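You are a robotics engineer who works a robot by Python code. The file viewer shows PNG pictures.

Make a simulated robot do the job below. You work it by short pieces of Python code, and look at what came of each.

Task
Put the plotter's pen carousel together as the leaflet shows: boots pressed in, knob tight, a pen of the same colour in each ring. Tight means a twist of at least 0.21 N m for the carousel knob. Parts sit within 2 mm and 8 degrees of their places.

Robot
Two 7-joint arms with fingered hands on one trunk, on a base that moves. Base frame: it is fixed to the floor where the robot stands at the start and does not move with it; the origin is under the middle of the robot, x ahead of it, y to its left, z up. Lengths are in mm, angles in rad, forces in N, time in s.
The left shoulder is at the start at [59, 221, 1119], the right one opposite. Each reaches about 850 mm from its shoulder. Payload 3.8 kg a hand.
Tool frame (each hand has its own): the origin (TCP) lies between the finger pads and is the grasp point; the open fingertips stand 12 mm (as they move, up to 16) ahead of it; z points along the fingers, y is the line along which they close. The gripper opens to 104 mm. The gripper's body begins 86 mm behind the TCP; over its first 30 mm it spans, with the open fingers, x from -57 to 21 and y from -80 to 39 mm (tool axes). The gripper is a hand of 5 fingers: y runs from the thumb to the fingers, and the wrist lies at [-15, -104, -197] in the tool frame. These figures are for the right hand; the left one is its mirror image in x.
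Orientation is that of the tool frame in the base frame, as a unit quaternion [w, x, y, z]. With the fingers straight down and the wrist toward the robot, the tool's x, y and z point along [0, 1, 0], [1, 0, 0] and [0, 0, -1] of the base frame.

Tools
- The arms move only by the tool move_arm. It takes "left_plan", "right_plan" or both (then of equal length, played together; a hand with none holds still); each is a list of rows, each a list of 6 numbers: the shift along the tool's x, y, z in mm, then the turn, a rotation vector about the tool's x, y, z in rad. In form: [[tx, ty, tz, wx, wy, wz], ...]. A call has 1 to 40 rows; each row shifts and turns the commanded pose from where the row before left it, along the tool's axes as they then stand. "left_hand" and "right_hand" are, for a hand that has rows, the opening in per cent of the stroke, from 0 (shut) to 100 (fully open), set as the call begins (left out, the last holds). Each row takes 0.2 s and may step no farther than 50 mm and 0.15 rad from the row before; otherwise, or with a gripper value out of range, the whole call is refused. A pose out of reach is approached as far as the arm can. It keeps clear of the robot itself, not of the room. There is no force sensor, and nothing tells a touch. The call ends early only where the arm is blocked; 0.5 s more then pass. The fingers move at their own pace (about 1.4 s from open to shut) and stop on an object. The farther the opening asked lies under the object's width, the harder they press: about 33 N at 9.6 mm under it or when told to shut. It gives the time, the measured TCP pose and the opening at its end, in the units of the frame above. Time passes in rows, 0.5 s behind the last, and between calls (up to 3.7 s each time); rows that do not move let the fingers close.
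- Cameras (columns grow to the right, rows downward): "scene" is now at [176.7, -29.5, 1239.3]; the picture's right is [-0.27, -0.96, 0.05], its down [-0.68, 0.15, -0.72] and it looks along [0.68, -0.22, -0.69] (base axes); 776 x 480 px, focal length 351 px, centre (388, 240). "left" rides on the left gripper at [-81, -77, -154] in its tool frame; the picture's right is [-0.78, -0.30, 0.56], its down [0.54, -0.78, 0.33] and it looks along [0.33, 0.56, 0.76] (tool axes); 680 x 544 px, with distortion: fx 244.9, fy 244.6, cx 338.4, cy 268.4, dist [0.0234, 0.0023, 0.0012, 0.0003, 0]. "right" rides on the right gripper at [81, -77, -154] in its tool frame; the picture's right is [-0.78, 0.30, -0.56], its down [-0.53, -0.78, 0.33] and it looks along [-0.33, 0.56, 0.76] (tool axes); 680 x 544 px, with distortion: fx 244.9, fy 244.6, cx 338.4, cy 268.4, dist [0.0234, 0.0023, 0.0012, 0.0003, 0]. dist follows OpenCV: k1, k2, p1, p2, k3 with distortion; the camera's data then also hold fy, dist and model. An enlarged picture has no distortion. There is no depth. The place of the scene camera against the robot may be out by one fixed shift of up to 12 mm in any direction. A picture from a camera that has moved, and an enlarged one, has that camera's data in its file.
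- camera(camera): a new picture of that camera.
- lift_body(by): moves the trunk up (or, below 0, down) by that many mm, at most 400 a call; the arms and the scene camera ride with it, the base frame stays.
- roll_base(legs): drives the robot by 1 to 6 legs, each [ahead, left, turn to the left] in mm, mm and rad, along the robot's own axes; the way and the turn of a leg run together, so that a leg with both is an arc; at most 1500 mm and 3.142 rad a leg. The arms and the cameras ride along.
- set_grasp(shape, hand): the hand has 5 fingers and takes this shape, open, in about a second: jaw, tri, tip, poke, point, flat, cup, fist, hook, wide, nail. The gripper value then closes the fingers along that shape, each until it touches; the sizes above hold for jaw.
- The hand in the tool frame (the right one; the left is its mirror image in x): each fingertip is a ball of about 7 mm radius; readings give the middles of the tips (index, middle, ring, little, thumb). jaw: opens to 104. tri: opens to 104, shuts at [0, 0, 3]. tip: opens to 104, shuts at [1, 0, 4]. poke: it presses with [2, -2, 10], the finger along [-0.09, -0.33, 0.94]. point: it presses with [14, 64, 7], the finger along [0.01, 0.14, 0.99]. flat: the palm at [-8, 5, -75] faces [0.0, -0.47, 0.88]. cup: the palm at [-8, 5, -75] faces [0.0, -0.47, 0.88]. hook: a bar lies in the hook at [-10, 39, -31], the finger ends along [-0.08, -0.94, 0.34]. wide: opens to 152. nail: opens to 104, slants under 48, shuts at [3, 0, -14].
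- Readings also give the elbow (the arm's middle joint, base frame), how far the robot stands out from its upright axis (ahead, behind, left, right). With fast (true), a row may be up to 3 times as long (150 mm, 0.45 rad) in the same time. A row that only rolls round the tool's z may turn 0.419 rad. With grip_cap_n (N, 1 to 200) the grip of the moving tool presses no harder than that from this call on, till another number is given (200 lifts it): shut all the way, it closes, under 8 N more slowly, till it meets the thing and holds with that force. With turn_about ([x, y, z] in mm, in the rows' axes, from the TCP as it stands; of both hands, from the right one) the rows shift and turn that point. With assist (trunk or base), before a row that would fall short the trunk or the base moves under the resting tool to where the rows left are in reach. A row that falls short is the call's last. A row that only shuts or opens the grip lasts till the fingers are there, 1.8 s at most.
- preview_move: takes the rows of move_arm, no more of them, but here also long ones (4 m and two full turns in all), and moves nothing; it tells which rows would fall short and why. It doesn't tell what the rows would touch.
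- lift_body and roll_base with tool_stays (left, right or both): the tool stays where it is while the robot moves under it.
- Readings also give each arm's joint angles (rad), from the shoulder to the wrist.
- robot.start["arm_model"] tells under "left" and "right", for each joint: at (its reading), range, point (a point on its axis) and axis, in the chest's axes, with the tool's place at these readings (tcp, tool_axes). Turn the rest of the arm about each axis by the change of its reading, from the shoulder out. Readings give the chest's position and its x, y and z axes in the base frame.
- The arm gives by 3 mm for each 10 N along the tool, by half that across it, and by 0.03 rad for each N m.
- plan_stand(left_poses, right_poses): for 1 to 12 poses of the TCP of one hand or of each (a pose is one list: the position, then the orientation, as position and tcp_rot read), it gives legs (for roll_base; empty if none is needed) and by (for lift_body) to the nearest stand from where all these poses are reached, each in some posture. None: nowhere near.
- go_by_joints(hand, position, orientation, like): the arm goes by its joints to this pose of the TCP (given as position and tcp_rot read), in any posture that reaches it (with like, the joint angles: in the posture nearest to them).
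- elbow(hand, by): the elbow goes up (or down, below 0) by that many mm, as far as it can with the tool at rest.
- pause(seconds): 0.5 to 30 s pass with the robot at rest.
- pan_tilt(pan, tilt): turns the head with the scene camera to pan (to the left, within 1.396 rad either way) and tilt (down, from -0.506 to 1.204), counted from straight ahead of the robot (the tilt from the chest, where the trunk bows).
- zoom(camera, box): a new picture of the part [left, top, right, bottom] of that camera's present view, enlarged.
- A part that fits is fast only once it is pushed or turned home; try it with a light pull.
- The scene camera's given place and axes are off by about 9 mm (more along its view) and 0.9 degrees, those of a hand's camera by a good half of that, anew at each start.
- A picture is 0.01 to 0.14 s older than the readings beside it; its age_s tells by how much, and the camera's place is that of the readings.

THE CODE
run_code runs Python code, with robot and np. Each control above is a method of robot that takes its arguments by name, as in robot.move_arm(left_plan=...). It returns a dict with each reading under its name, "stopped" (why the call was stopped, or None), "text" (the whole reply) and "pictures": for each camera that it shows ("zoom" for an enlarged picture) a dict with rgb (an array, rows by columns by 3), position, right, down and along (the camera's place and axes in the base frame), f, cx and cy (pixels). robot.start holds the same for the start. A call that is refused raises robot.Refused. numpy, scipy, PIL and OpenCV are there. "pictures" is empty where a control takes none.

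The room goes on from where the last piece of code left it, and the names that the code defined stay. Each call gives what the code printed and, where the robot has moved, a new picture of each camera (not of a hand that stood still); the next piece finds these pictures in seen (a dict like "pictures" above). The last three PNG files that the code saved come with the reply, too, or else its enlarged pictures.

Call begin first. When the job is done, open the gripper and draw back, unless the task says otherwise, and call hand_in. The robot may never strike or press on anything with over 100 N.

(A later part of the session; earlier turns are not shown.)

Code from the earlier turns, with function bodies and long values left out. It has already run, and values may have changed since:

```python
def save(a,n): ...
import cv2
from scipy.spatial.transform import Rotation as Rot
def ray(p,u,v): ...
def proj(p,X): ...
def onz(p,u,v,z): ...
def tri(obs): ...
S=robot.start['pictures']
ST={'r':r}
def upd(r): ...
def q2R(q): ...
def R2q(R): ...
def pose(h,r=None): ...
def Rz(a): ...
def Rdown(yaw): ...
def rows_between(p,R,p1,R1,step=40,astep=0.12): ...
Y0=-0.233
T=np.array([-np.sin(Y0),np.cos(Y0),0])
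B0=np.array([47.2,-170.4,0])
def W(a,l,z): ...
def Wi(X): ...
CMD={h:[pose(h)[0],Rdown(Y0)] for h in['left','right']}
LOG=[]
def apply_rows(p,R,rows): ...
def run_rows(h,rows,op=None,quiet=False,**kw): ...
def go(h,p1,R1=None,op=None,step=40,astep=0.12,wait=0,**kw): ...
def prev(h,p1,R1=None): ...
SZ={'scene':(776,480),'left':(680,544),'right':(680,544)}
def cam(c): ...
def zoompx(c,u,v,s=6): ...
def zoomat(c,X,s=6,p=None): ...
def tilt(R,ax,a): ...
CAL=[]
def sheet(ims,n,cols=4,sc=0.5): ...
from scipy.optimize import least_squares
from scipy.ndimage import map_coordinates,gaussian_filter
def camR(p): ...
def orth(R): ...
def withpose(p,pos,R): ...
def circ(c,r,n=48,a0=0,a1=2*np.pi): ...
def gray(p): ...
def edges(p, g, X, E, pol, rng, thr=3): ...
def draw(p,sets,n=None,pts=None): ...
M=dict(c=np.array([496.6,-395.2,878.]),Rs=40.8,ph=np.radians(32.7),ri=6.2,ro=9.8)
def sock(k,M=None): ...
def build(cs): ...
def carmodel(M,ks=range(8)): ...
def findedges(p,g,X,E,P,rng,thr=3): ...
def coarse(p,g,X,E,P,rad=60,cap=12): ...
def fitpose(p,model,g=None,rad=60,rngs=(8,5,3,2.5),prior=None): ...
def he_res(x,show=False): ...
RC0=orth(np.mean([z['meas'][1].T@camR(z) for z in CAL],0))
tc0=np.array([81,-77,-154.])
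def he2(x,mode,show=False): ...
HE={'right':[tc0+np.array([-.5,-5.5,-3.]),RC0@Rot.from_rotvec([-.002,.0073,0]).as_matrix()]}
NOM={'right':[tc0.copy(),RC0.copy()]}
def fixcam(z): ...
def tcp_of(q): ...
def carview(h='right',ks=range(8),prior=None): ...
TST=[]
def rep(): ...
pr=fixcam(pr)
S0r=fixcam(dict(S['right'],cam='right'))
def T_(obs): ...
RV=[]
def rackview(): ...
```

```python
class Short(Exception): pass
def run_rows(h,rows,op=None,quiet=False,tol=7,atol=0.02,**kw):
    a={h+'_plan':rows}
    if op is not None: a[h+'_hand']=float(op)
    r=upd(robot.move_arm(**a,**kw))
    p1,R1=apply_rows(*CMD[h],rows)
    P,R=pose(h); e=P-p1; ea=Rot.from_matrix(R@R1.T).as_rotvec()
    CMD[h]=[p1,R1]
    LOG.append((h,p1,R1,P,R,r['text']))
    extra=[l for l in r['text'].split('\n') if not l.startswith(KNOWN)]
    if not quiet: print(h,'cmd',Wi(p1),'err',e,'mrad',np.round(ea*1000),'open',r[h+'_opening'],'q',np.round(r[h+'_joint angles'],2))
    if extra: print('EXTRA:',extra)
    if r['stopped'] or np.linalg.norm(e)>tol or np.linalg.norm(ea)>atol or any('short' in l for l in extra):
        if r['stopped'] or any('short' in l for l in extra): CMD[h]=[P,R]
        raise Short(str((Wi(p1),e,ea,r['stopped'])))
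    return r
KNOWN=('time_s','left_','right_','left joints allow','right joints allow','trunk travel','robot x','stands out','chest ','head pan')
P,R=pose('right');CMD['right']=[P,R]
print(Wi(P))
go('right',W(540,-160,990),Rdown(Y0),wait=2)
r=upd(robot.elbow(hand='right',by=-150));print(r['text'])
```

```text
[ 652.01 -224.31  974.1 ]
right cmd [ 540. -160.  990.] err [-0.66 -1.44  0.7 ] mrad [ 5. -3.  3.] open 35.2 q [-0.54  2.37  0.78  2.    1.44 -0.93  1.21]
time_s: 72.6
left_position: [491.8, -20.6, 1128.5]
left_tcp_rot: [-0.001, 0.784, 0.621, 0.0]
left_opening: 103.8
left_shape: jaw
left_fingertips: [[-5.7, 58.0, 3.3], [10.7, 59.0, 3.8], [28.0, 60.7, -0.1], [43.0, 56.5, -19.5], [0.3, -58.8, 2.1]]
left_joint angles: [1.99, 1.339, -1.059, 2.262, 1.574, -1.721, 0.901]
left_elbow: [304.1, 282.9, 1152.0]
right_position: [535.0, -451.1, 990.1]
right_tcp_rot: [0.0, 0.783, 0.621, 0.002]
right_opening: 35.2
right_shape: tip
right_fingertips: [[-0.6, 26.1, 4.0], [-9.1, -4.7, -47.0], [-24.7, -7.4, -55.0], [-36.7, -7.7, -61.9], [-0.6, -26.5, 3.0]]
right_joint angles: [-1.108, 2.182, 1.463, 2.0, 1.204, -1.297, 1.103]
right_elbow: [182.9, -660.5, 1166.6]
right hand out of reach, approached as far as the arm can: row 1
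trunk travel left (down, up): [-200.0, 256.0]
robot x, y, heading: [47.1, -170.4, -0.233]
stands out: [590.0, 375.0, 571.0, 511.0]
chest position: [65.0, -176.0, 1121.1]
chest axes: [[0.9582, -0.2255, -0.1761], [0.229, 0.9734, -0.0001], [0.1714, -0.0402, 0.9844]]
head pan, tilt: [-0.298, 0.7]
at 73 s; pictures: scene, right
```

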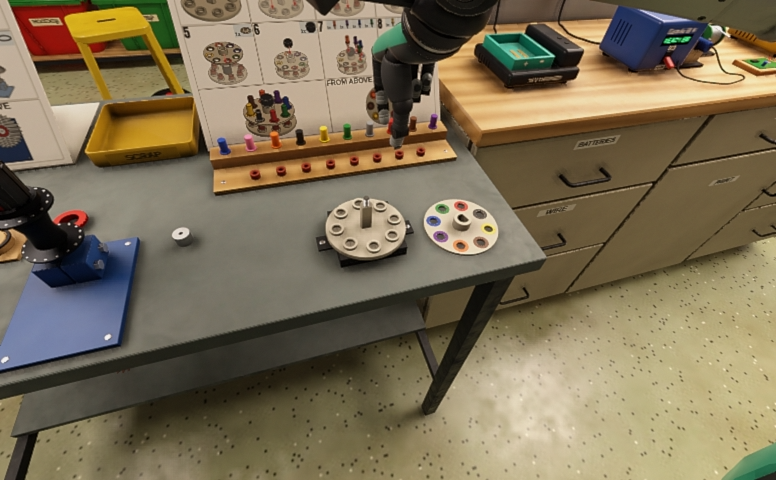

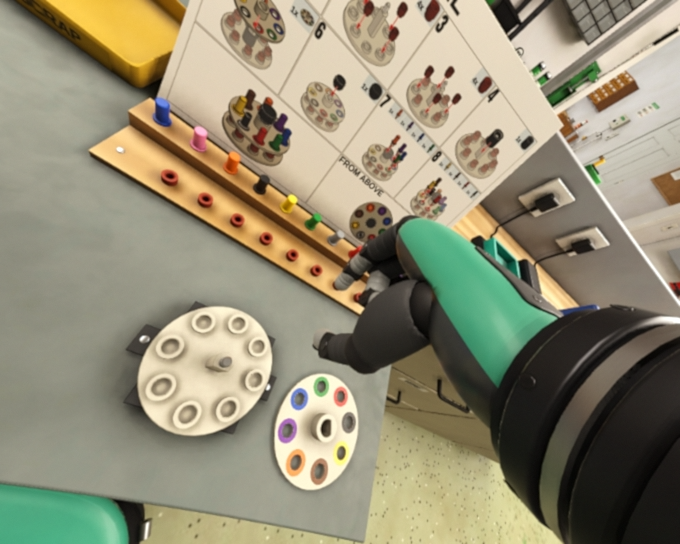

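```python
KEYS=('short','out of reach','blocked')
def run_rows(h,rows,op=None,quiet=False,tol=7,atol=0.02,**kw):
    a={h+'_plan':rows}
    if op is not None: a[h+'_hand']=float(op)
    r=upd(robot.move_arm(**a,**kw))
    p1,R1=apply_rows(*CMD[h],rows)
    P,R=pose(h); e=P-p1; ea=Rot.from_matrix(R@R1.T).as_rotvec()
    CMD[h]=[p1,R1]
    LOG.append((h,p1,R1,P,R,r['text']))
    extra=[l for l in r['text'].split('\n') if not l.startswith(KNOWN)]
    if not quiet: print(h,'cmd',Wi(p1),'err',Wi(e+B0),'mrad',np.round(ea*1000),'open',r[h+'_opening'],'q',np.round(r[h+'_joint angles'],2))
    if extra: print('EXTRA:',extra)
    bad=r['stopped'] or any(k in l for l in extra for k in KEYS)
    if bad or np.linalg.norm(e)>tol or np.linalg.norm(ea)>atol:
        if bad: CMD[h]=[P,R]
        raise Short(str((Wi(p1),e,ea,r['stopped'])))
    return r
def resync(h): CMD[h]=list(pose(h))
AM=robot.start['arm_model']
def fk(h,q,r=None):
    r=r or ST['r'];m=AM[h];R=np.eye(3);t=np.zeros(3);pts=[]
    for i in range(7):
        pt=np.array(m['point'][i]);Ri=Rot.from_rotvec(np.array(m['axis'][i])*(q[i]-m['at'][i])).as_matrix()
        pts.append(R@pt+t);t=t+R@(pt-Ri@pt);R=R@Ri
    A=np.array(r['chest axes']).T;o=np.array(r['chest position'])
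    return o+A@(R@np.array(m['tcp'])+t),A@R@np.array(m['tool_axes']).T,[o+A@p for p in pts]
def ik(h,P,R,q0,ez=None):
    rg=np.array(AM[h]['range'])
    def res(q):
        p,Rr,pts=fk(h,q);e=[p-P,Rot.from_matrix(Rr@R.T).as_rotvec()*300,(q-np.array(q0))*0.3]
        if ez is not None: e.append([(pts[3][2]-ez)*0.02])
        return np.concatenate(e)
    s=least_squares(res,np.clip(q0,rg[:,0]+1e-3,rg[:,1]-1e-3),bounds=(rg[:,0],rg[:,1]));q=s.x
    return q,np.linalg.norm(s.fun[:6]),np.min([q-rg[:,0],rg[:,1]-q]),Wi(fk(h,q)[2][3])
print(fk('right',ST['r']['right_joint angles'])[0],pose('right')[0])
q0=[1.6,0.7,-1.2,2.0,1.2,-1.3,1.1]
for nm,P in dict(car=W(481,-117,900),carhi=W(481,-117,990),b1=W(627,20,885),b8=W(627,-245,885),blue=W(680,68,905),purple=W(680,-280,905),disc=W(460,-250,875)).items():
    for yaw in(-0.8,0,0.8,1.57):
        q,e,mg,el=ik('right',P,Rdown(Y0+yaw),q0,1120);print(nm,yaw,q,round(e,1),round(mg,2),el.round())
```

```text
[ 534.7  -451.9   989.88] [ 535.  -451.1  990.1]
car -0.8 [ 1.78  0.63 -1.65  2.02  1.03 -1.87  2.13] 0.0 0.13 [ 312. -370. 1119.]
car 0 [ 1.78  0.93 -1.66  2.22  0.92 -1.35  1.38] 0.0 0.3 [ 257. -438. 1119.]
car 0.8 [ 1.79  1.08 -1.67  2.1   1.39 -0.88  0.29] 0.0 0.42 [ 222. -466. 1119.]
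car 1.57 [ 1.77  0.95 -1.65  1.78  2.06 -1.06 -0.89] 0.0 0.74 [ 252. -442. 1117.]
carhi -0.8 [ 1.89  0.62 -1.5   2.    1.17 -2.01  2.03] 0.0 0.0 [ 310. -368. 1152.]
carhi 0 [ 1.74  0.9  -1.33  2.19  1.09 -1.57  1.24] 0.0 0.33 [ 262. -433. 1120.]
carhi 0.8 [ 1.73  1.05 -1.34  2.07  1.52 -1.14  0.25] 0.0 0.44 [ 228. -462. 1119.]
carhi 1.57 [ 1.73  0.93 -1.35  1.75  2.04 -1.3  -0.76] 0.0 0.71 [ 257. -438. 1118.]
b1 -0.8 [ 1.78 -0.05 -1.74  0.98  1.07 -1.62  1.85] 0.0 0.35 [ 348. -178. 1119.]
b1 0 [ 1.78  0.27 -1.7   1.37  1.01 -1.2   1.25] 0.0 0.67 [ 347. -271. 1119.]
b1 0.8 [ 1.78  0.38 -1.71  1.29  1.55 -0.81  0.14] 0.0 0.78 [ 340. -303. 1118.]
b1 1.57 [ 1.76  0.15 -1.75  0.73  2.3  -1.15 -1.16] 0.0 0.55 [ 351. -236. 1113.]
b8 -0.8 [ 1.78  0.73 -1.71  1.53  0.96 -1.5   1.67] 0.0 0.51 [ 296. -394. 1119.]
b8 0 [ 1.79  0.95 -1.72  1.64  1.11 -0.98  0.85] 0.0 0.85 [ 251. -443. 1119.]
b8 0.8 [ 1.78  0.93 -1.71  1.36  1.9  -0.87 -0.49] 0.0 0.85 [ 256. -439. 1117.]
b8 1.57 [ 1.76  0.61 -1.75  0.75  2.35 -1.4  -1.52] 0.0 0.51 [ 314. -365. 1113.]
blue -0.8 [ 1.72 -0.4  -1.57  0.33  0.91 -1.5   1.56] 19.0 0.0 [ 315.  -80. 1108.]
blue 0 [ 1.77 -0.02 -1.67  0.88  1.1  -1.14  1.04] 0.0 0.38 [ 349. -186. 1119.]
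blue 0.8 [ 1.76  0.06 -1.66  0.78  1.71 -0.88 -0.11] 0.0 0.46 [ 351. -210. 1117.]
blue 1.57 [ 1.66 -0.2  -0.89  0.19  1.48 -1.33 -1.27] 32.6 0.16 [ 340. -140. 1108.]
purple -0.8 [ 1.78  0.65 -1.65  1.25  0.97 -1.42  1.46] 0.0 0.59 [ 309. -375. 1119.]
purple 0 [ 1.78  0.85 -1.65  1.34  1.25 -0.96  0.61] 0.0 0.91 [ 272. -423. 1119.]
purple 0.8 [ 1.76  0.76 -1.65  0.96  2.03 -1.01 -0.73] 0.0 0.83 [ 291. -401. 1116.]
purple 1.57 [ 1.67  0.33 -0.92  0.19  1.57 -1.65 -1.7 ] 27.6 0.16 [ 342. -295. 1110.]
disc -0.8 [ 1.81  1.1  -1.78  2.25  0.9  -1.68  1.96] 0.0 0.27 [ 216. -469. 1119.]
disc 0 [ 1.87  1.41 -1.84  2.32  0.91 -1.09  1.1 ] 0.0 0.19 [ 135. -506. 1116.]
disc 0.8 [ 1.84  1.46 -1.79  2.1   1.64 -0.81 -0.21] 0.0 0.41 [ 121. -509. 1113.]
disc 1.57 [ 1.8   1.25 -1.76  1.77  2.17 -1.16 -1.22] 0.0 0.69 [ 178. -490. 1116.]
at 73 s; pictures: none, as the robot has not moved
```

```python
resync('right')
go('right',W(450,-400,1080),Rdown(Y0),wait=1)
Pt=W(450,-380,1080)
q,e,mg,el=ik('right',Pt,Rdown(Y0),q0,1130);print(q,e,mg,el)
r=upd(robot.go_by_joints(hand='right',position=[float(x) for x in Pt],orientation=R2q(Rdown(Y0)),like=[float(x) for x in q]));print(r['text'])
```

```text
right cmd [ 450. -400. 1080.] err [ 2.67 -1.63  2.9 ] mrad [-2. -1. -4.] open 35.2 q [-0.62  1.52  1.31  2.01  1.5  -1.45  0.4 ]
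[ 1.82  1.6  -1.15  2.06  1.51 -1.43  0.47] 0.00046291894934080024 0.45530653801496745 [  73.9  -514.07 1134.11]
time_s: 79.1
left_position: [493.5, -20.7, 1127.2]
left_tcp_rot: [-0.002, 0.784, 0.621, 0.0]
left_opening: 103.8
left_shape: jaw
left_fingertips: [[-5.7, 58.0, 3.3], [10.7, 59.0, 3.8], [28.0, 60.7, -0.1], [43.0, 56.5, -19.5], [0.3, -58.8, 2.1]]
left_joint angles: [1.857, 1.335, -0.958, 2.274, 1.543, -1.723, 0.901]
left_elbow: [302.5, 282.1, 1150.6]
right_position: [397.7, -643.8, 1079.4]
right_tcp_rot: [0.001, 0.785, 0.62, -0.001]
right_opening: 35.2
right_shape: tip
right_fingertips: [[-0.6, 26.1, 4.0], [-9.1, -4.7, -47.0], [-24.7, -7.4, -55.0], [-36.7, -7.7, -61.9], [-0.6, -26.5, 3.0]]
right_joint angles: [-0.63, 1.538, 1.293, 2.065, 1.492, -1.442, 0.466]
right_elbow: [3.2, -689.4, 1130.5]
trunk travel left (down, up): [-200.0, 256.0]
robot x, y, heading: [47.2, -170.4, -0.233]
stands out: [500.0, 376.0, 571.0, 578.0]
chest position: [63.8, -175.1, 1130.1]
chest axes: [[0.9597, -0.2258, -0.1674], [0.229, 0.9734, 0.0], [0.1629, -0.0384, 0.9859]]
head pan, tilt: [-0.298, 0.7]
at 79 s; pictures: scene, right
```

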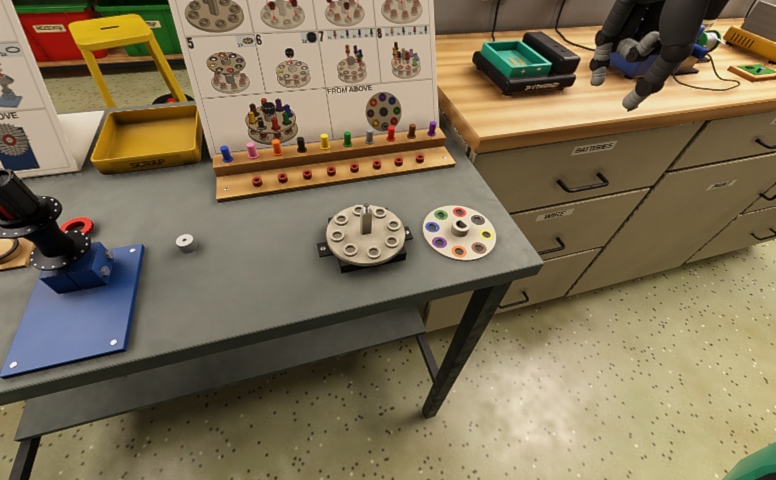

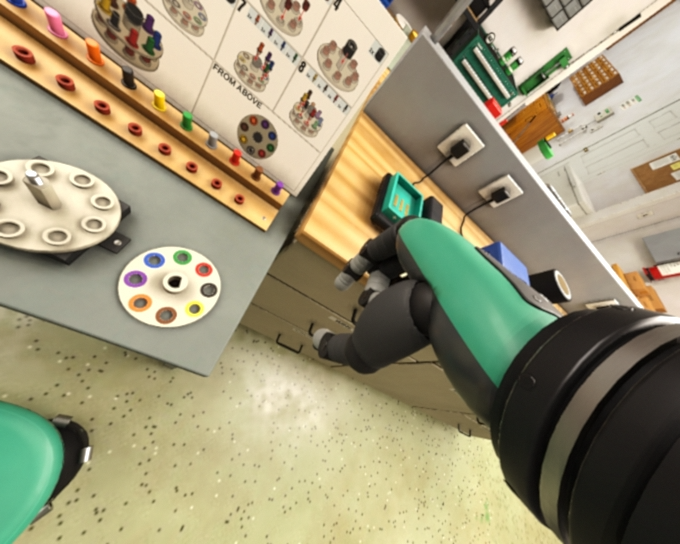

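```python
r=upd(robot.elbow(hand='right',by=-150));print(r['right_joint angles'],Wi(r['right_elbow']),r['text'].split('\n')[-7:])
resync('right')
go('right',W(500,-330,1030),Rdown(Y0),wait=1);print(Wi(ST['r']['right_elbow']))
go('right',W(530,-200,1000),Rdown(Y0),wait=1);print(Wi(ST['r']['right_elbow']))
```

```text
[0.042, 1.552, 0.75, 2.044, 1.531, -1.525, 0.459] [  91.26 -517.51 1106.5 ] ['right hand out of reach, approached as far as the arm can: row 1', 'trunk travel left (down, up): [-204.0, 252.0]', 'robot x, y, heading: [47.2, -170.4, -0.233]', 'stands out: [500.0, 376.0, 568.0, 577.0]', 'chest position: [72.6, -177.5, 1103.3]', 'chest axes: [[0.9534, -0.2243, -0.2016], [0.229, 0.9734, 0.0], [0.1963, -0.0462, 0.9795]]', 'head pan, tilt: [-0.298, 0.7]']
right cmd [ 500. -330. 1030.] err [ 1.55 -0.42 -1.5 ] mrad [2. 4. 0.] open 35.2 q [-0.15  1.79  0.62  2.04  1.51 -1.18  0.64]
[ 112.14 -503.31 1173.7 ]
right cmd [ 530. -200. 1000.] err [-2.44  2.06 -1.5 ] mrad [2. 4. 0.] open 35.2 q [-0.4   2.26  0.69  2.05  1.48 -0.93  1.11]
[ 190.53 -435.17 1266.8 ]
at 84 s; pictures: scene, right
```

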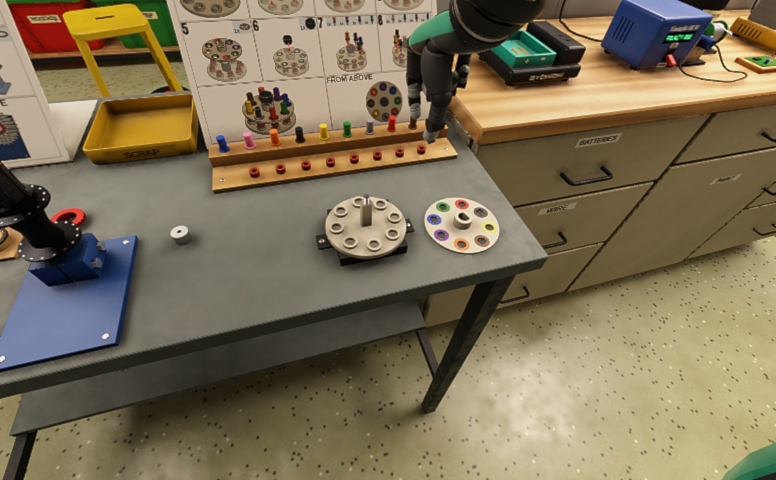

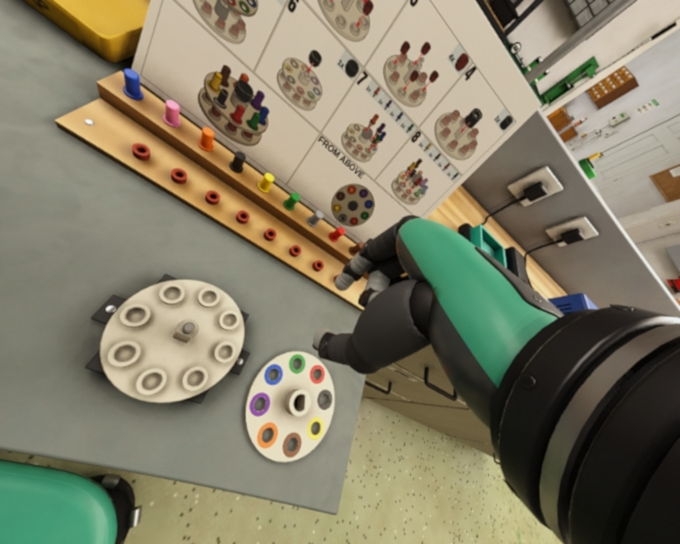

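```python
go('right',W(450,-400,1080),Rdown(Y0),wait=1)
Pt=W(520,-200,1060)
q,e,mg,el=ik('right',Pt,Rdown(Y0),[1.5,1.0,-0.9,2,1.2,-1.6,1.1],1110);print(q,e,mg,el)
try:
    r=upd(robot.go_by_joints(hand='right',position=[float(x) for x in Pt],orientation=R2q(Rdown(Y0)),like=[float(x) for x in q]));print(r['text'])
except robot.Refused as ex: print('refused',ex)
```

```text
right cmd [ 450. -400. 1080.] err [ 0.76 -0.54 -0.3 ] mrad [ 3. -0.  2.] open 35.2 q [ 0.11  1.47  0.6   2.02  1.46 -1.51  0.39]
[ 1.6   0.99 -0.98  2.01  1.16 -1.65  0.89] 8.56168668621391e-05 0.3620756536729106 [ 240.66 -451.91 1109.87]
time_s: 89.4
left_position: [492.9, -21.2, 1128.0]
left_tcp_rot: [-0.001, 0.784, 0.621, 0.0]
left_opening: 103.8
left_shape: jaw
left_fingertips: [[-5.7, 58.0, 3.3], [10.7, 59.0, 3.8], [28.0, 60.7, -0.1], [43.0, 56.5, -19.5], [0.3, -58.8, 2.1]]
left_joint angles: [2.1, 1.353, -1.185, 2.264, 1.587, -1.688, 0.901]
left_elbow: [296.4, 285.0, 1159.4]
right_position: [506.9, -484.6, 1060.7]
right_tcp_rot: [-0.002, 0.784, 0.62, 0.001]
right_opening: 35.2
right_shape: tip
right_fingertips: [[-0.6, 26.1, 4.0], [-9.1, -4.7, -47.0], [-24.7, -7.4, -55.0], [-36.7, -7.7, -61.9], [-0.6, -26.5, 3.0]]
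right_joint angles: [1.646, 1.0, -1.026, 2.011, 1.185, -1.63, 0.895]
right_elbow: [174.7, -667.3, 1113.9]
trunk travel left (down, up): [-200.0, 256.0]
robot x, y, heading: [47.3, -170.4, -0.233]
stands out: [570.0, 376.0, 570.0, 529.0]
chest position: [65.5, -176.2, 1123.3]
chest axes: [[0.9584, -0.2255, -0.1748], [0.229, 0.9734, 0.0001], [0.1702, -0.0401, 0.9846]]
head pan, tilt: [-0.298, 0.7]
at 89 s; pictures: scene, right
```

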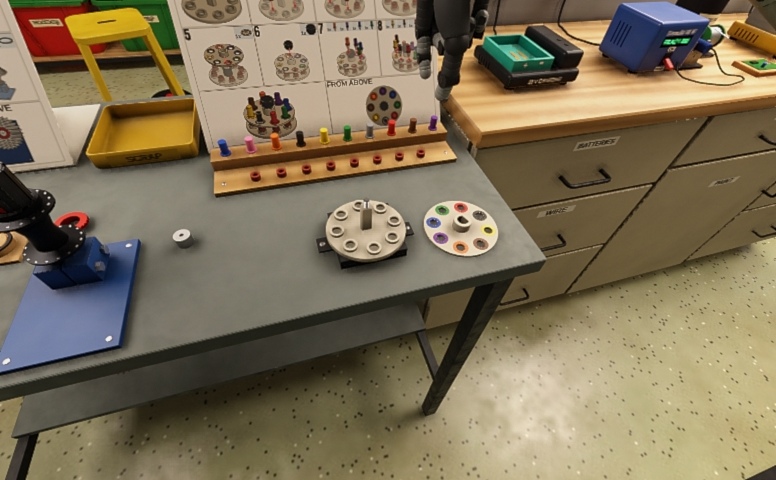

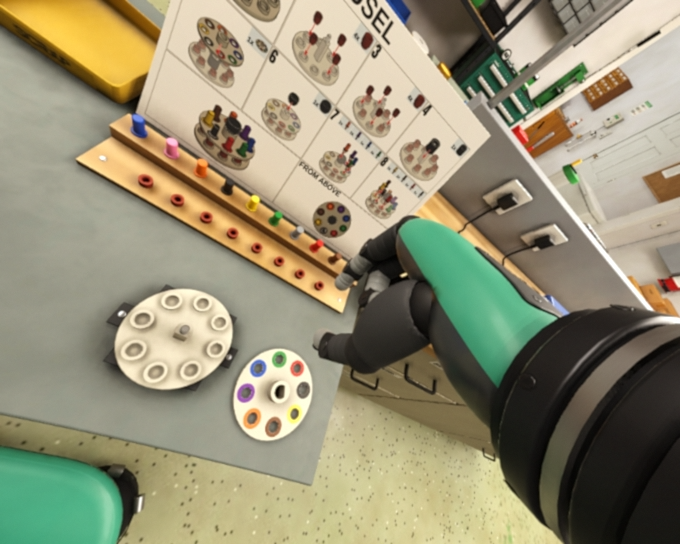

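```python
CMD['right']=[Pt.copy(),Rdown(Y0)]
def zoomfit(c,X,base=None,margin=1.12,smax=6):
    base=base or cam(c)
    if c in HE: base=fixcam(dict(base,cam=c))
    u=np.atleast_2d(proj(base,X));w,h=SZ[c]
    lo=np.clip(u.min(0),0,[w,h]);hi=np.clip(u.max(0),0,[w,h]);m=(lo+hi)/2;e=(hi-lo)*margin+1e-3
    return zoompx(c,m[0],m[1],max(1.2,min(smax,w/e[0],h/e[1])))
def carview(h='right',ks=range(8),prior=None,base=None):
    z=zoomfit(h,circ(M['c'],52,16)[0],base); q=fitpose(fixcam(z),carmodel(M,ks),rad=40,prior=prior); q['raw']=z; return q
def rackview2(ls):
    base=cam('right');q=carview(base=base);zs=[]
    for l0,l1 in ls:
        zs.append(zoomfit('right',np.array([W(a_,l,z) for a_,z in((615,875),(692,915)) for l in (l0,l1)]),base,1.0))
    P,R=tcp_of(q);print('   vis-meas',P-pose('right')[0],Rot.from_matrix(R@pose('right')[1].T).as_rotvec()*1000,q['med'].round(2),q['nok'])
    RV2.append((q,zs))
RV2=[]
LS=[(80,-40),(-30,-160),(-150,-290)]
for p_,R_ in [(W(520,-200,1000),Rdown(Y0)),(W(560,-130,970),Rdown(Y0)),(W(570,-50,970),Rdown(Y0-0.5)),(W(500,-200,970),Rdown(Y0+0.8)),(W(560,-230,1000),Rdown(Y0-0.4)),(W(540,-100,1030),Rdown(Y0+1.3)),(W(520,-170,970),tilt(Rdown(Y0+0.3),T,-0.35))]:
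    r=go('right',p_,R_,wait=3);rackview2(LS)
sheet([i for q,zs in RV2[:4] for i in [draw(q,[carmodel(M)[0]])]+[z['rgb'] for z in zs]],'s.png')
sheet([i for q,zs in RV2[4:] for i in [draw(q,[carmodel(M)[0]])]+[z['rgb'] for z in zs]],'t.png')
```

```text
right cmd [ 520. -200. 1000.] err [-0.84  1.92  0.9 ] mrad [4. 1. 0.] open 35.2 q [ 1.52  1.05 -1.07  2.08  1.09 -1.52  0.94]
   vis-meas [-0.24 -0.21  2.22] [-0.38  1.31 -2.83] 0.22 640
right cmd [ 560. -130.  970.] err [ 1.48 -0.38 -1.9 ] mrad [ 0.  0. -1.] open 35.2 q [ 1.52  0.79 -1.18  1.9   0.94 -1.51  1.01]
   vis-meas [-0.25  0.05  2.94] [-0.42  2.89 -1.7 ] 0.31 640
right cmd [570. -50. 970.] err [ 0.91  0.69 -0.1 ] mrad [-4. -2. -2.] open 35.2 q [ 1.6   0.38 -1.27  1.65  0.77 -1.87  1.54]
   vis-meas [-0.28  0.26  1.48] [ 0.75  1.55 -1.4 ] 0.44 513
right cmd [ 500. -200.  970.] err [ 0.17  1.42 -0.8 ] mrad [ 1.  2. -2.] open 35.2 q [ 1.37  1.18 -1.    1.99  1.55 -1.18 -0.04]
   vis-meas [-0.97  0.22  2.69] [-2.28 -5.14  0.61] 0.56 610
right cmd [ 560. -230. 1000.] err [0.43 0.09 0.4 ] mrad [6. 1. 3.] open 35.2 q [ 1.56  0.93 -1.13  1.9   0.94 -1.69  1.21]
   vis-meas [0.12 0.84 2.15] [-3.51  3.3  -1.33] 0.19 640
right cmd [ 540. -100. 1030.] err [ 0.43  0.7  -1.1 ] mrad [0. 0. 3.] open 35.2 q [ 1.56  0.72 -1.    1.57  1.72 -1.44 -0.47]
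   vis-meas [-0.8  -0.39  2.28] [-0.32  1.65 -2.79] 0.27 635
right cmd [ 520. -170.  970.] err [-0.16  0.24 -3.  ] mrad [-1. -1. -4.] open 35.2 q [ 1.21  1.2  -1.    2.32  0.7  -1.11  0.85]
   vis-meas [-1.77 -0.69  3.2 ] [-0.06  1.63 -1.03] 0.5 587
at 106 s; pictures: scene, right, s.png, t.png
```

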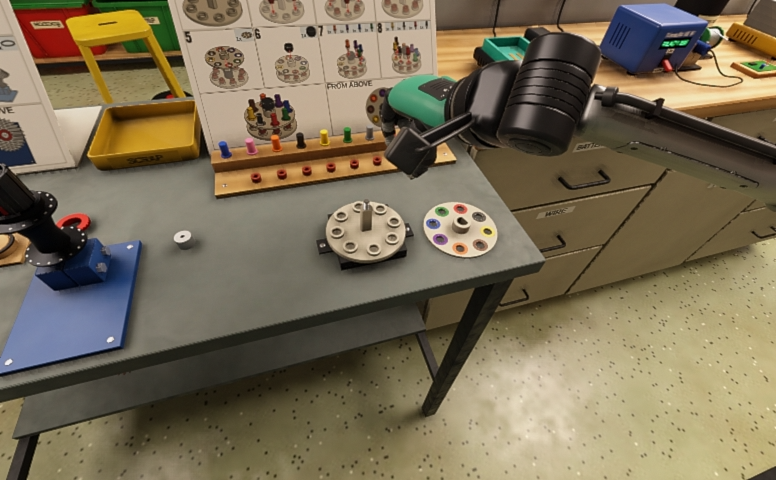

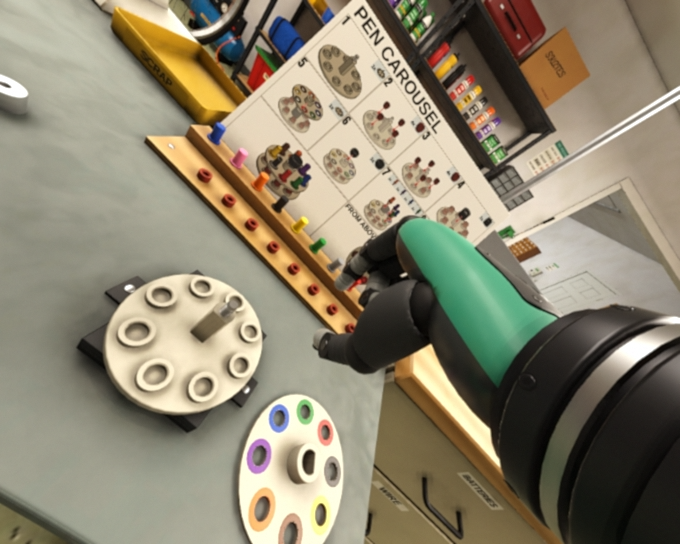

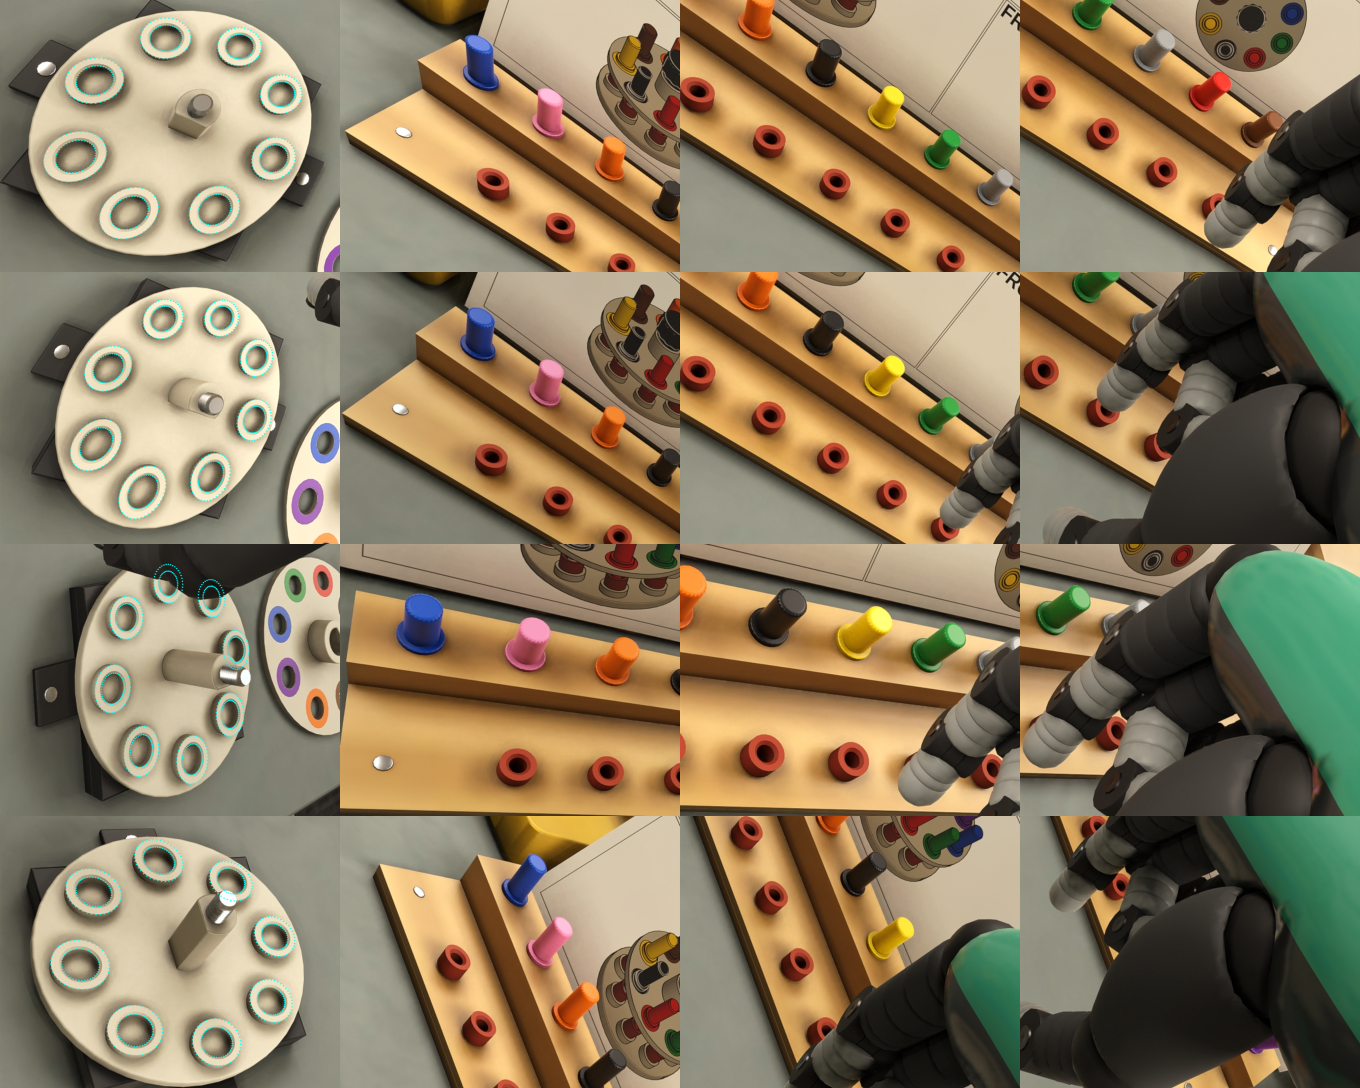

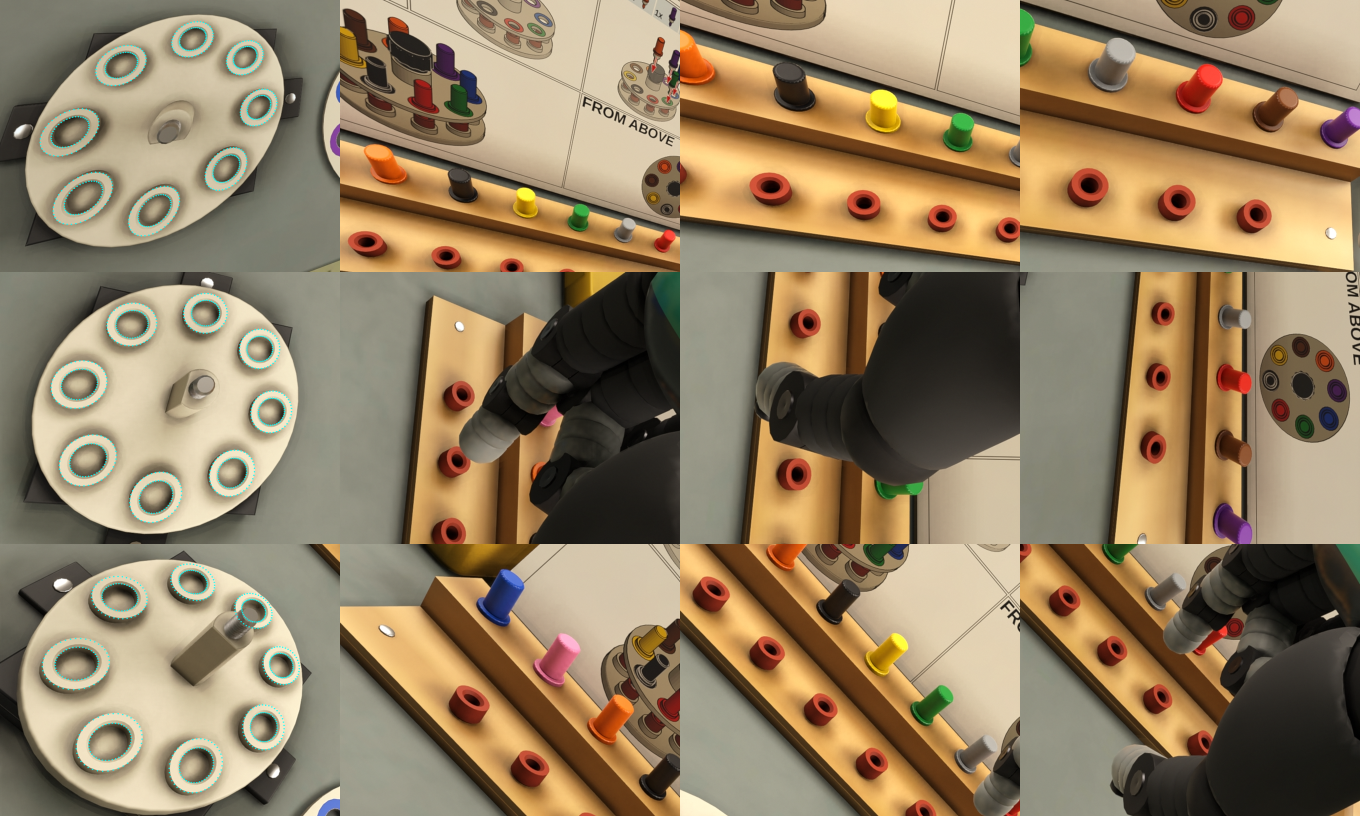

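```python
ALL=[]
for z in CAL:
    q=fitpose(fixcam(z),carmodel(M),rad=40);q['raw']=z;ALL.append(q)
ALL+=[TST[i] for i in(0,4,9,11,12)]+[q for q,_ in RV2]
def rawtcp(z):
    c=z['cam'];R=orth(camR(z))@NOM[c][1].T;P=z['position']-R@NOM[c][0]
    P2,R2=z['meas'];return (P+P2)/2,orth(R+R2)
NOM['right']=[np.mean([q['raw']['meas'][1].T@(q['raw']['position']-q['raw']['meas'][0]) for q in ALL],0),orth(np.mean([q['raw']['meas'][1].T@camR(q['raw']) for q in ALL],0))]
print(NOM['right'])
def he3(x,views,h,show=False,free=True):
    c=M['c']+x[:3]*free;Rw=Rot.from_rotvec(x[3:6]/1000*free).as_matrix();sc=1+x[6]/1000*free
    tc=NOM[h][0]+x[7:10];Rc=NOM[h][1]@Rot.from_rotvec(x[10:13]/1000).as_matrix()
    out=[]
    for i,q in enumerate(views):
        P,R=rawtcp(q['raw'])
        Rq=camR(q); cc=Rq.T@(M['c']-q['position'])*sc
        Rp=R@Rc; pp=P+R@tc
        e1=(c-pp)-Rp@cc; e2=Rot.from_matrix(Rp@(Rw@Rq).T).as_rotvec()*1000
        if show: print(i,e1,e2)
        out+= [e1/0.6,e2/2.5]
    out+=[x[3:5]/1,x[7:10]/4,x[10:13]/8,x[:7]*1e-3]
    return np.concatenate(out)
s=least_squares(he3,np.zeros(13),args=(ALL,'right'),loss='soft_l1',f_scale=2);he3(s.x,ALL,'right',True);print(s.x);print(np.sqrt(np.diag(np.linalg.inv(s.jac.T@s.jac))))
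```

```text
[array([  81.09,  -76.8 , -155.33]), array([[-0.78, -0.53, -0.33],
       [ 0.3 , -0.78,  0.56],
       [-0.56,  0.33,  0.76]])]
0 [-0.03  0.26 -0.19] [-0.02  0.12 -0.9 ]
1 [-0.22 -0.32  0.45] [ 1.08  1.85 -0.74]
2 [0.22 0.54 0.26] [-2.74 -1.91 -0.09]
3 [-0.64  0.11 -0.61] [ 0.46  0.79 -0.02]
4 [-0.71 -0.18 -0.08] [-0.01  2.16 -0.22]
5 [ 0.52 -0.37  1.  ] [ 0.23 -0.56 -0.39]
6 [ 0.95 -0.04 -0.04] [-2.51  1.49  1.04]
7 [0.26 0.48 0.48] [ 0.29  0.83 -0.29]
8 [ 0.32 -0.31 -0.81] [ 0.25  1.91 -0.83]
9 [ 0.69  0.04 -0.29] [-0.04  1.25  0.01]
10 [-0.51  0.36  0.38] [ 1.21  0.82 -0.38]
11 [ 0.11 -0.24 -0.18] [ 2.49  0.61 -0.12]
12 [ 0.28  0.08 -0.7 ] [ 2.23 -0.17 -0.18]
13 [-0.42 -0.33  0.41] [1.73 0.06 0.64]
14 [-0.7   0.05  0.61] [0.72 0.21 1.02]
15 [-0.34 -0.18 -0.37] [-1.14 -1.21  0.66]
16 [ 0.19 -0.16  0.  ] [-1.51 -2.95  0.53]
17 [-0.02  0.1  -0.95] [-2.09 -0.48  1.67]
18 [-0.26  0.52  0.11] [ 0.43  4.09 -1.64]
19 [ 0.3   0.13 -0.31] [ 1.76 -2.95 -0.41]
20 [ 0.19  0.22 -0.11] [ 0.78 -2.7   0.7 ]
21 [-0.15 -0.78  1.07] [-0.13 -0.98 -0.05]
[ 0.12 -0.22 -0.31  0.6   0.35 -0.27 -0.69 -0.12 -6.04 -3.7  -2.95  8.35  0.82]
[0.32 0.33 0.97 0.81 0.79 2.12 2.4  0.48 0.47 1.01 1.38 1.12 1.64]
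at 106 s; pictures: none, as the robot has not moved
```

```python
M['c']=M['c']+s.x[:3];M['ph']+=s.x[5]/1000
HE['right']=[NOM['right'][0]+s.x[7:10],NOM['right'][1]@Rot.from_rotvec(s.x[10:13]/1000).as_matrix()]
def fixcam(z):
    c=z['cam']
    if 'meas' in z: P,R=rawtcp(z)
    else: R=orth(camR(z))@NOM[c][1].T;P=z['position']-R@NOM[c][0]
    return withpose(z,P+R@HE[c][0],R@HE[c][1])
VR=[]
for q,zs in RV2:
    q2=fitpose(fixcam(q['raw']),carmodel(M),rad=20,prior=0.25)
    VR+=[withpose(z,q2['position'],camR(q2)) for z in zs]
def redmask(p):
    a=p['rgb'].astype(float);R_,G_,B_=a[...,0],a[...,1],a[...,2]
    return (R_>1.85*G_)&(R_>60)&(G_>0.95*B_-5)
from scipy import ndimage as ndi
def holes(p):
    m=ndi.binary_closing(redmask(p),iterations=1);f=ndi.binary_fill_holes(m)&~m
    lab,n=ndi.label(f);out=[]
    for i in range(1,n+1):
        yy,xx=np.nonzero(lab==i)
        if len(yy)>80: out.append((xx.mean()+.5,yy.mean()+.5))
    return out
obs={k:[] for k in range(8)}
for p in VR:
    for u,v in holes(p):
        X=Wi(onz(p,u,v,880));k=int(round((22-X[1])/38))
        if abs(X[0]-627)<12 and 0<=k<8: obs[k].append((p,u,v))
BOOT=[]
for k in range(8):
    X,e=tri(obs[k]);BOOT.append(X);print(k,Wi(X),len(e),e.round(1))
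```

```text
0 [629.32  21.94 879.5 ] 6 [0.2 0.3 0.6 0.5 0.3 0.5]
1 [629.99 -17.02 879.46] 11 [0.1 0.2 0.3 0.3 0.6 0.4 0.3 0.2 0.3 0.4 0.4]
2 [630.88 -55.85 878.9 ] 11 [0.  0.  0.1 0.1 0.5 0.4 0.1 0.3 0.2 0.2 0.6]
3 [631.62 -94.77 878.9 ] 7 [0.1 0.1 0.5 0.2 0.2 0.3 0.6]
4 [ 631.72 -133.73  879.77] 8 [0.  0.1 0.3 0.2 0.1 0.3 0.2 0.2]
5 [ 632.51 -172.72  879.58] 7 [0.1 0.1 0.3 0.1 0.1 0.2 0.3]
6 [ 632.9  -211.44  880.09] 4 [0.1 0.2 0.3 0.1]
7 [ 633.66 -250.34  880.03] 3 [0.3 0.3 0.2]
at 106 s; pictures: none, as the robot has not moved
```

```python
def redimg(p):
    if '_r' not in p:
        a=gaussian_filter(p['rgb'].astype(float),(0.8,0.8,0)); p['_r']=255*(a[...,1]+5)/(a[...,0]+5)
    return p['_r']
def fitfeat(views,modelf,x0,gf,rngs=(8,4,2.5),thr=3,fs=0.7,prior=None,verbose=False):
    # modelf(x,p)->(X,E,P)
    x=np.array(x0,float);x00=x.copy()
    for rng in rngs:
        O=[]
        for p in views:
            X,E,P=modelf(x,p);f,n,ok=findedges(p,gf(p),X,E,P,rng,thr);O.append((f,n,ok))
        def res(y):
            e=[((proj(p,modelf(y,p)[0])-f)*n).sum(1)[ok] for p,(f,n,ok) in zip(views,O)]
            if prior is not None: e.append((y-x00)/prior)
            return np.concatenate(e)
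        s=least_squares(res,x,loss='cauchy',f_scale=fs,x_scale=1.0,diff_step=1e-6);x=s.x
    return x,np.median(abs(s.fun)),sum(o[2].sum() for o in O),O
def az(p,c): d=np.array(c)-p['position'];return np.arctan2(d[1],d[0])
def bootmodel(x,p,c=None):
    a0=az(p,x[:3]);
    return build([(x[:3],x[3],1,30,a0-1.4,a0+1.4),([x[0],x[1],x[4]],x[3],1,24,a0+np.pi-1.2,a0+np.pi+1.2)])
BF=[]
for k in range(8):
    vs=[o[0] for o in obs[k]]
    x,md,n,O=fitfeat(vs,bootmodel,[BOOT[k][0],BOOT[k][1],881,7.2,873],redimg,rngs=(10,5,2.5));BF.append(x);print(k,Wi(x[:3]),x[3:],round(md,2),n)
vs=[o[0] for o in obs[2]][:8]
def crop(p,X,half=70,sets=(),k=3):
    u=proj(p,X);Mx=np.array([[k,0,half*k-k*u[0]+(k-1)/2],[0,k,half*k-k*u[1]+(k-1)/2]],float)
    q=dict(p);q['rgb']=cv2.warpAffine(np.ascontiguousarray(p['rgb']),Mx,(2*half*k,2*half*k),flags=cv2.INTER_CUBIC)
    q['f']=p['f']*k;q['cx']=(p['cx']-u[0]+half)*k;q['cy']=(p['cy']-u[1]+half)*k
    return draw(q,sets)
x=BF[2]
sheet([crop(p,x[:3],55,[bootmodel(x,p)[0],circ(x[:3],x[3],30)[0]]) for p in vs],'s.png',4,1)
```

```text
0 [628.94  22.17 881.22] [  7.27 872.15] 0.29 324
1 [629.7  -16.8  881.18] [  7.25 872.08] 0.29 567
2 [630.48 -55.76 880.87] [  7.3  871.99] 0.24 538
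3 [631.24 -94.73 880.87] [  7.27 871.97] 0.2 354
4 [ 631.79 -133.7   881.24] [  7.22 872.16] 0.24 432
5 [ 632.58 -172.75  881.05] [  7.26 872.11] 0.23 335
6 [ 633.19 -211.64  881.21] [  7.25 872.25] 0.18 216
7 [ 633.91 -250.63  881.18] [  7.21 872.03] 0.28 141
at 106 s; pictures: s.png
```

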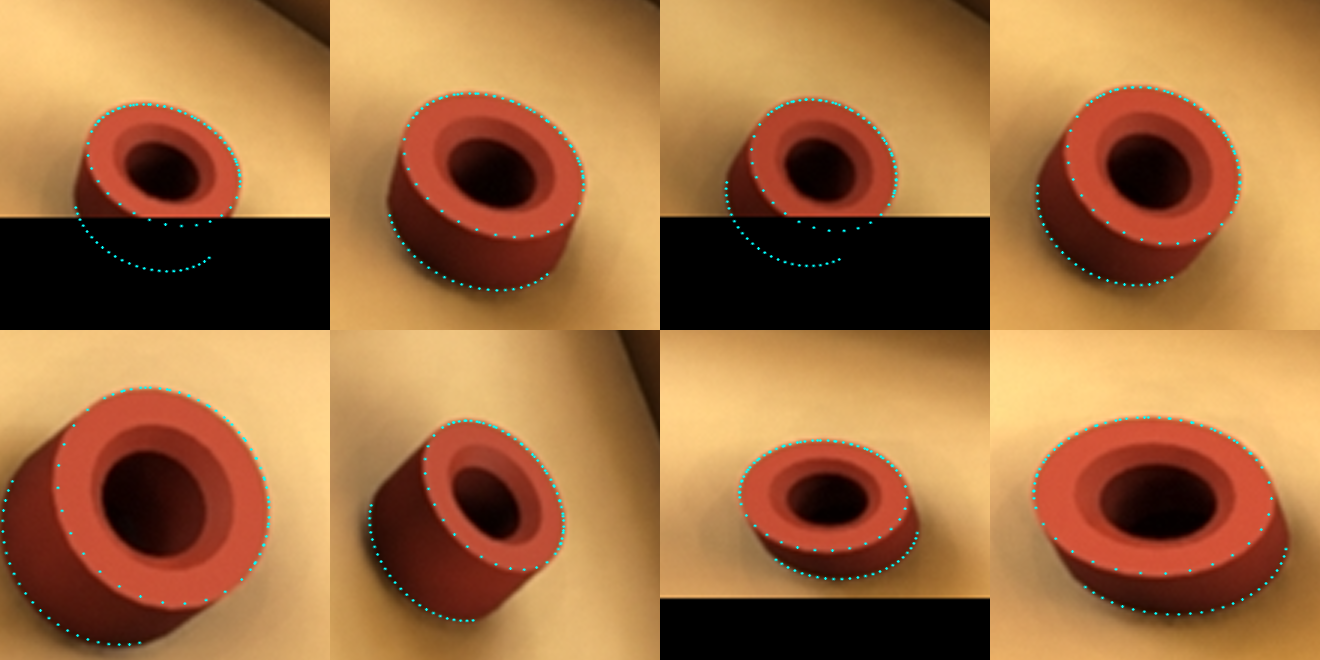

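```python
CV=[fitpose(fixcam(q['raw']),carmodel(M),rad=20,prior=0.3) for q in ALL]
# screw top from hand-picked points
X,e=tri([(CV[0],451,205),(CV[2],(874-680)*2,110*2),(CV[8],180*2,(637-544)*2),(CV[7],(1243-1020)*2,(350-272)*2)]);print('screw top',X-M['c'],X,e)
X,e=tri([(CV[0],388,290),(CV[7],(1208-1020)*2,(409-272)*2),(CV[8],186*2,(680-544)*2)]);print('post foot corner',X-M['c'],X,e)
cx,cy,cz=M['c']
def show(i):
    p=CV[i];return draw(p,[circ([cx,cy,cz+dz],r,60)[0] for dz,r in[(-4,55),(40,8.5),(52,3.5)]])
sheet([show(i) for i in(0,7,18,21)],'s.png',2,1)
```

```text
screw top [ 1.09 -0.09 41.02] [ 489.8  -395.51  929.01] [0.98 0.24 0.43 0.58]
post foot corner [-4.21 -6.06 -6.37] [ 484.51 -401.47  881.61] [1.07 0.78 0.86]
at 106 s; pictures: s.png
```

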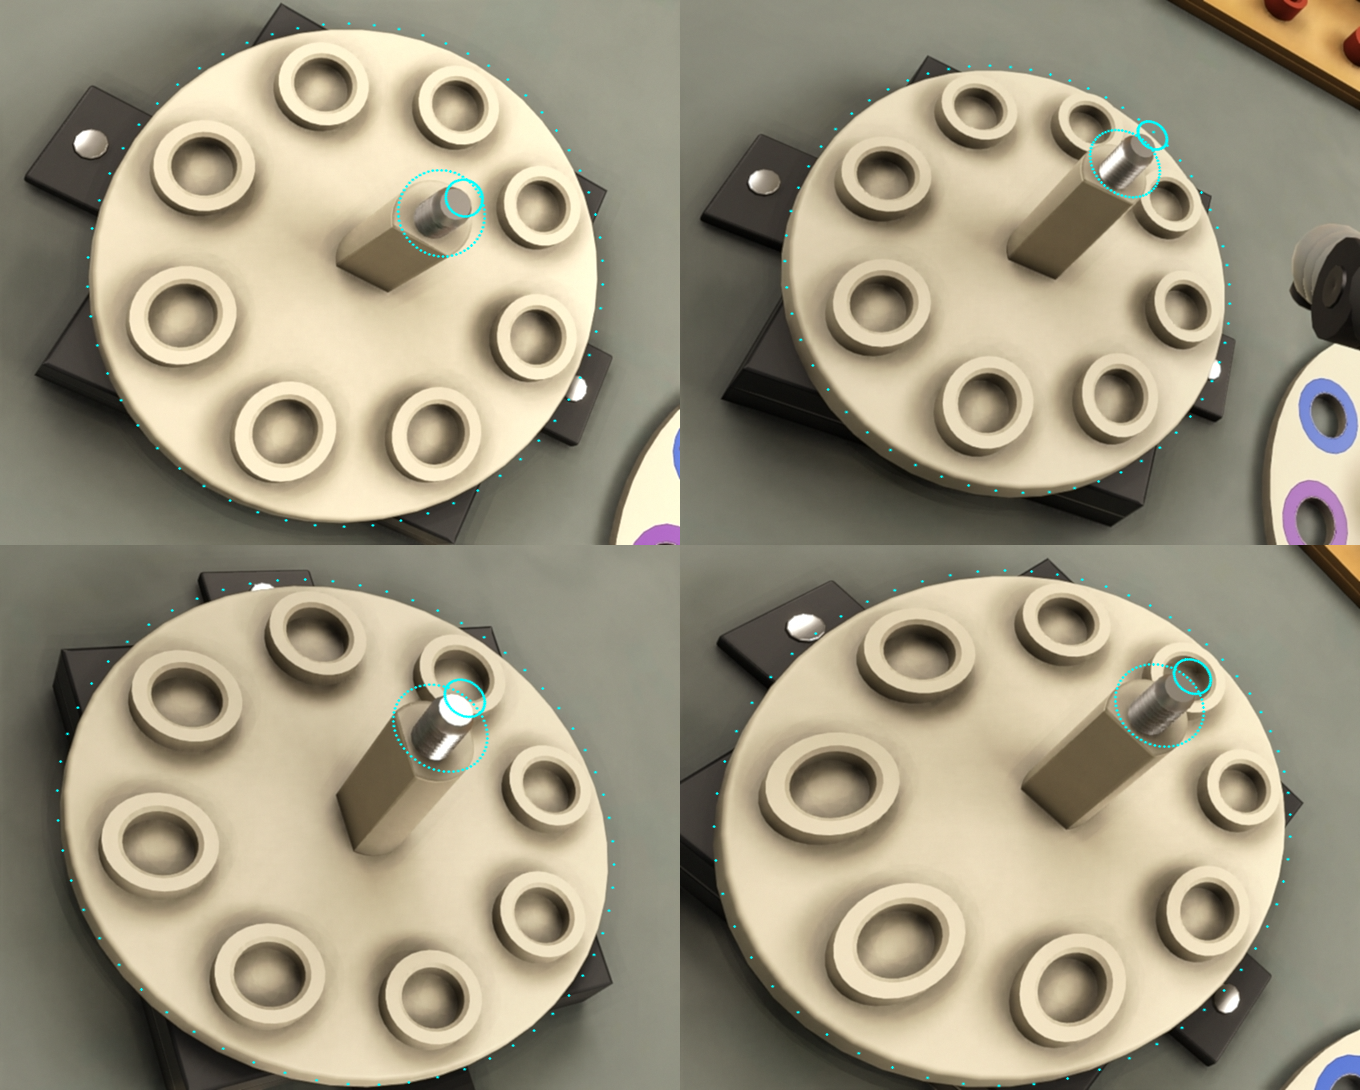

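```python
def t4(pts,idx=(0,7,18,21)):
    offs=[(0,0),(680,0),(0,545),(680,545)]
    X,e=tri([(CV[i],p[0]-o[0],p[1]-o[1]) for i,p,o in zip(idx,pts,offs) if p is not None]);print(X-M['c'],e.round(1));return X
t4([(454,203),(1139,150),(456,709),(1181,690)])
A1=t4([(337,264),(1008,260),(338,798),(1023,789)])
A2=t4([(388,291),(1057,279),(355,851),(1067,828)])
B1=t4([(392,227),(1083,180),(399,712),(1111,716)])
B2=t4([(448,257),(1136,201),(415,771),(1159,756)])
for a_,b_ in((A1,A2),(B1,B2)):
    d=b_-a_;nn=np.array([d[1],-d[0],0])/np.hypot(d[0],d[1]);print(np.degrees(np.arctan2(nn[1],nn[0])),(a_-M['c'])@nn,np.linalg.norm(d))
print(np.degrees(M['ph']))
```

```text
[ 0.19 -0.   46.54] [0.2 0.6 0.5 0.5]
[-2.66  6.76 -5.65] [0.1 0.1 0.1 0.2]
[-5.97 -5.03 -3.96] [0.2 0.3 0.1 0.1]
[-3.26  6.65 34.15] [0.6 0.4 0.7 1.2]
[-6.8  -4.8  36.36] [0.6 0.3 0.  0.6]
164.34436369904503 4.389205004808044 12.360403802926127
162.82238326441347 5.0826415005965835 12.186855514305499
32.68430676527506
at 106 s; pictures: none, as the robot has not moved
```

```python
go('right',W(500,-190,1090),Rdown(Y0+1.08),op=14,wait=6)
r=upd(robot.pan_tilt(pan=-0.45,tilt=0.25));print(r['right_fingertips'],r['right_opening'])
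def grid(z,h='right',plane='yz',x=0,lim=((-80,80),(-110,20))):
    P,R=pose(h);im=np.ascontiguousarray(z['rgb']).copy()
    for a_ in range(lim[0][0],lim[0][1]+1,10):
        for b_ in range(lim[1][0],lim[1][1]+1,10):
            t=np.array([x,a_,b_]) if plane=='yz' else np.array([a_,x,b_])
            u=proj(z,P+R@t);col=(255,0,0) if a_==0 or b_==0 else ((0,255,255) if a_%50 and b_%50 else (255,255,0))
            cv2.circle(im,(int(u[0]),int(u[1])),2,col,-1)
    return im
P,R=pose('right');z=zoomat('scene',P+R@np.array([0,0,-40]),3);H1=z;save(grid(z),'s.png')
go('right',W(500,-190,1090),Rdown(Y0-0.3),wait=3)
P,R=pose('right');z=zoomat('scene',P+R@np.array([0,0,-40]),3);H2=z;save(grid(z,plane='xz'),'t.png')
```

```text
right cmd [ 500. -190. 1090.] err [ 0.41 -0.09 -1.8 ] mrad [ 3.  1. -4.] open 14.7 q [ 1.58  0.98 -0.87  1.74  1.78 -1.52 -0.29]
[[1.2, 14.6, 3.8], [-9.1, -4.7, -47.0], [-24.7, -7.4, -55.0], [-37.5, -7.4, -62.4], [-0.4, -16.2, 3.1]] 14.7
right cmd [ 500. -190. 1090.] err [0.94 1.16 0.5 ] mrad [-3. -2. -2.] open 14.7 q [ 1.78  0.9  -1.09  2.02  1.15 -1.88  1.23]
at 113 s; pictures: scene, right, s.png, t.png
```

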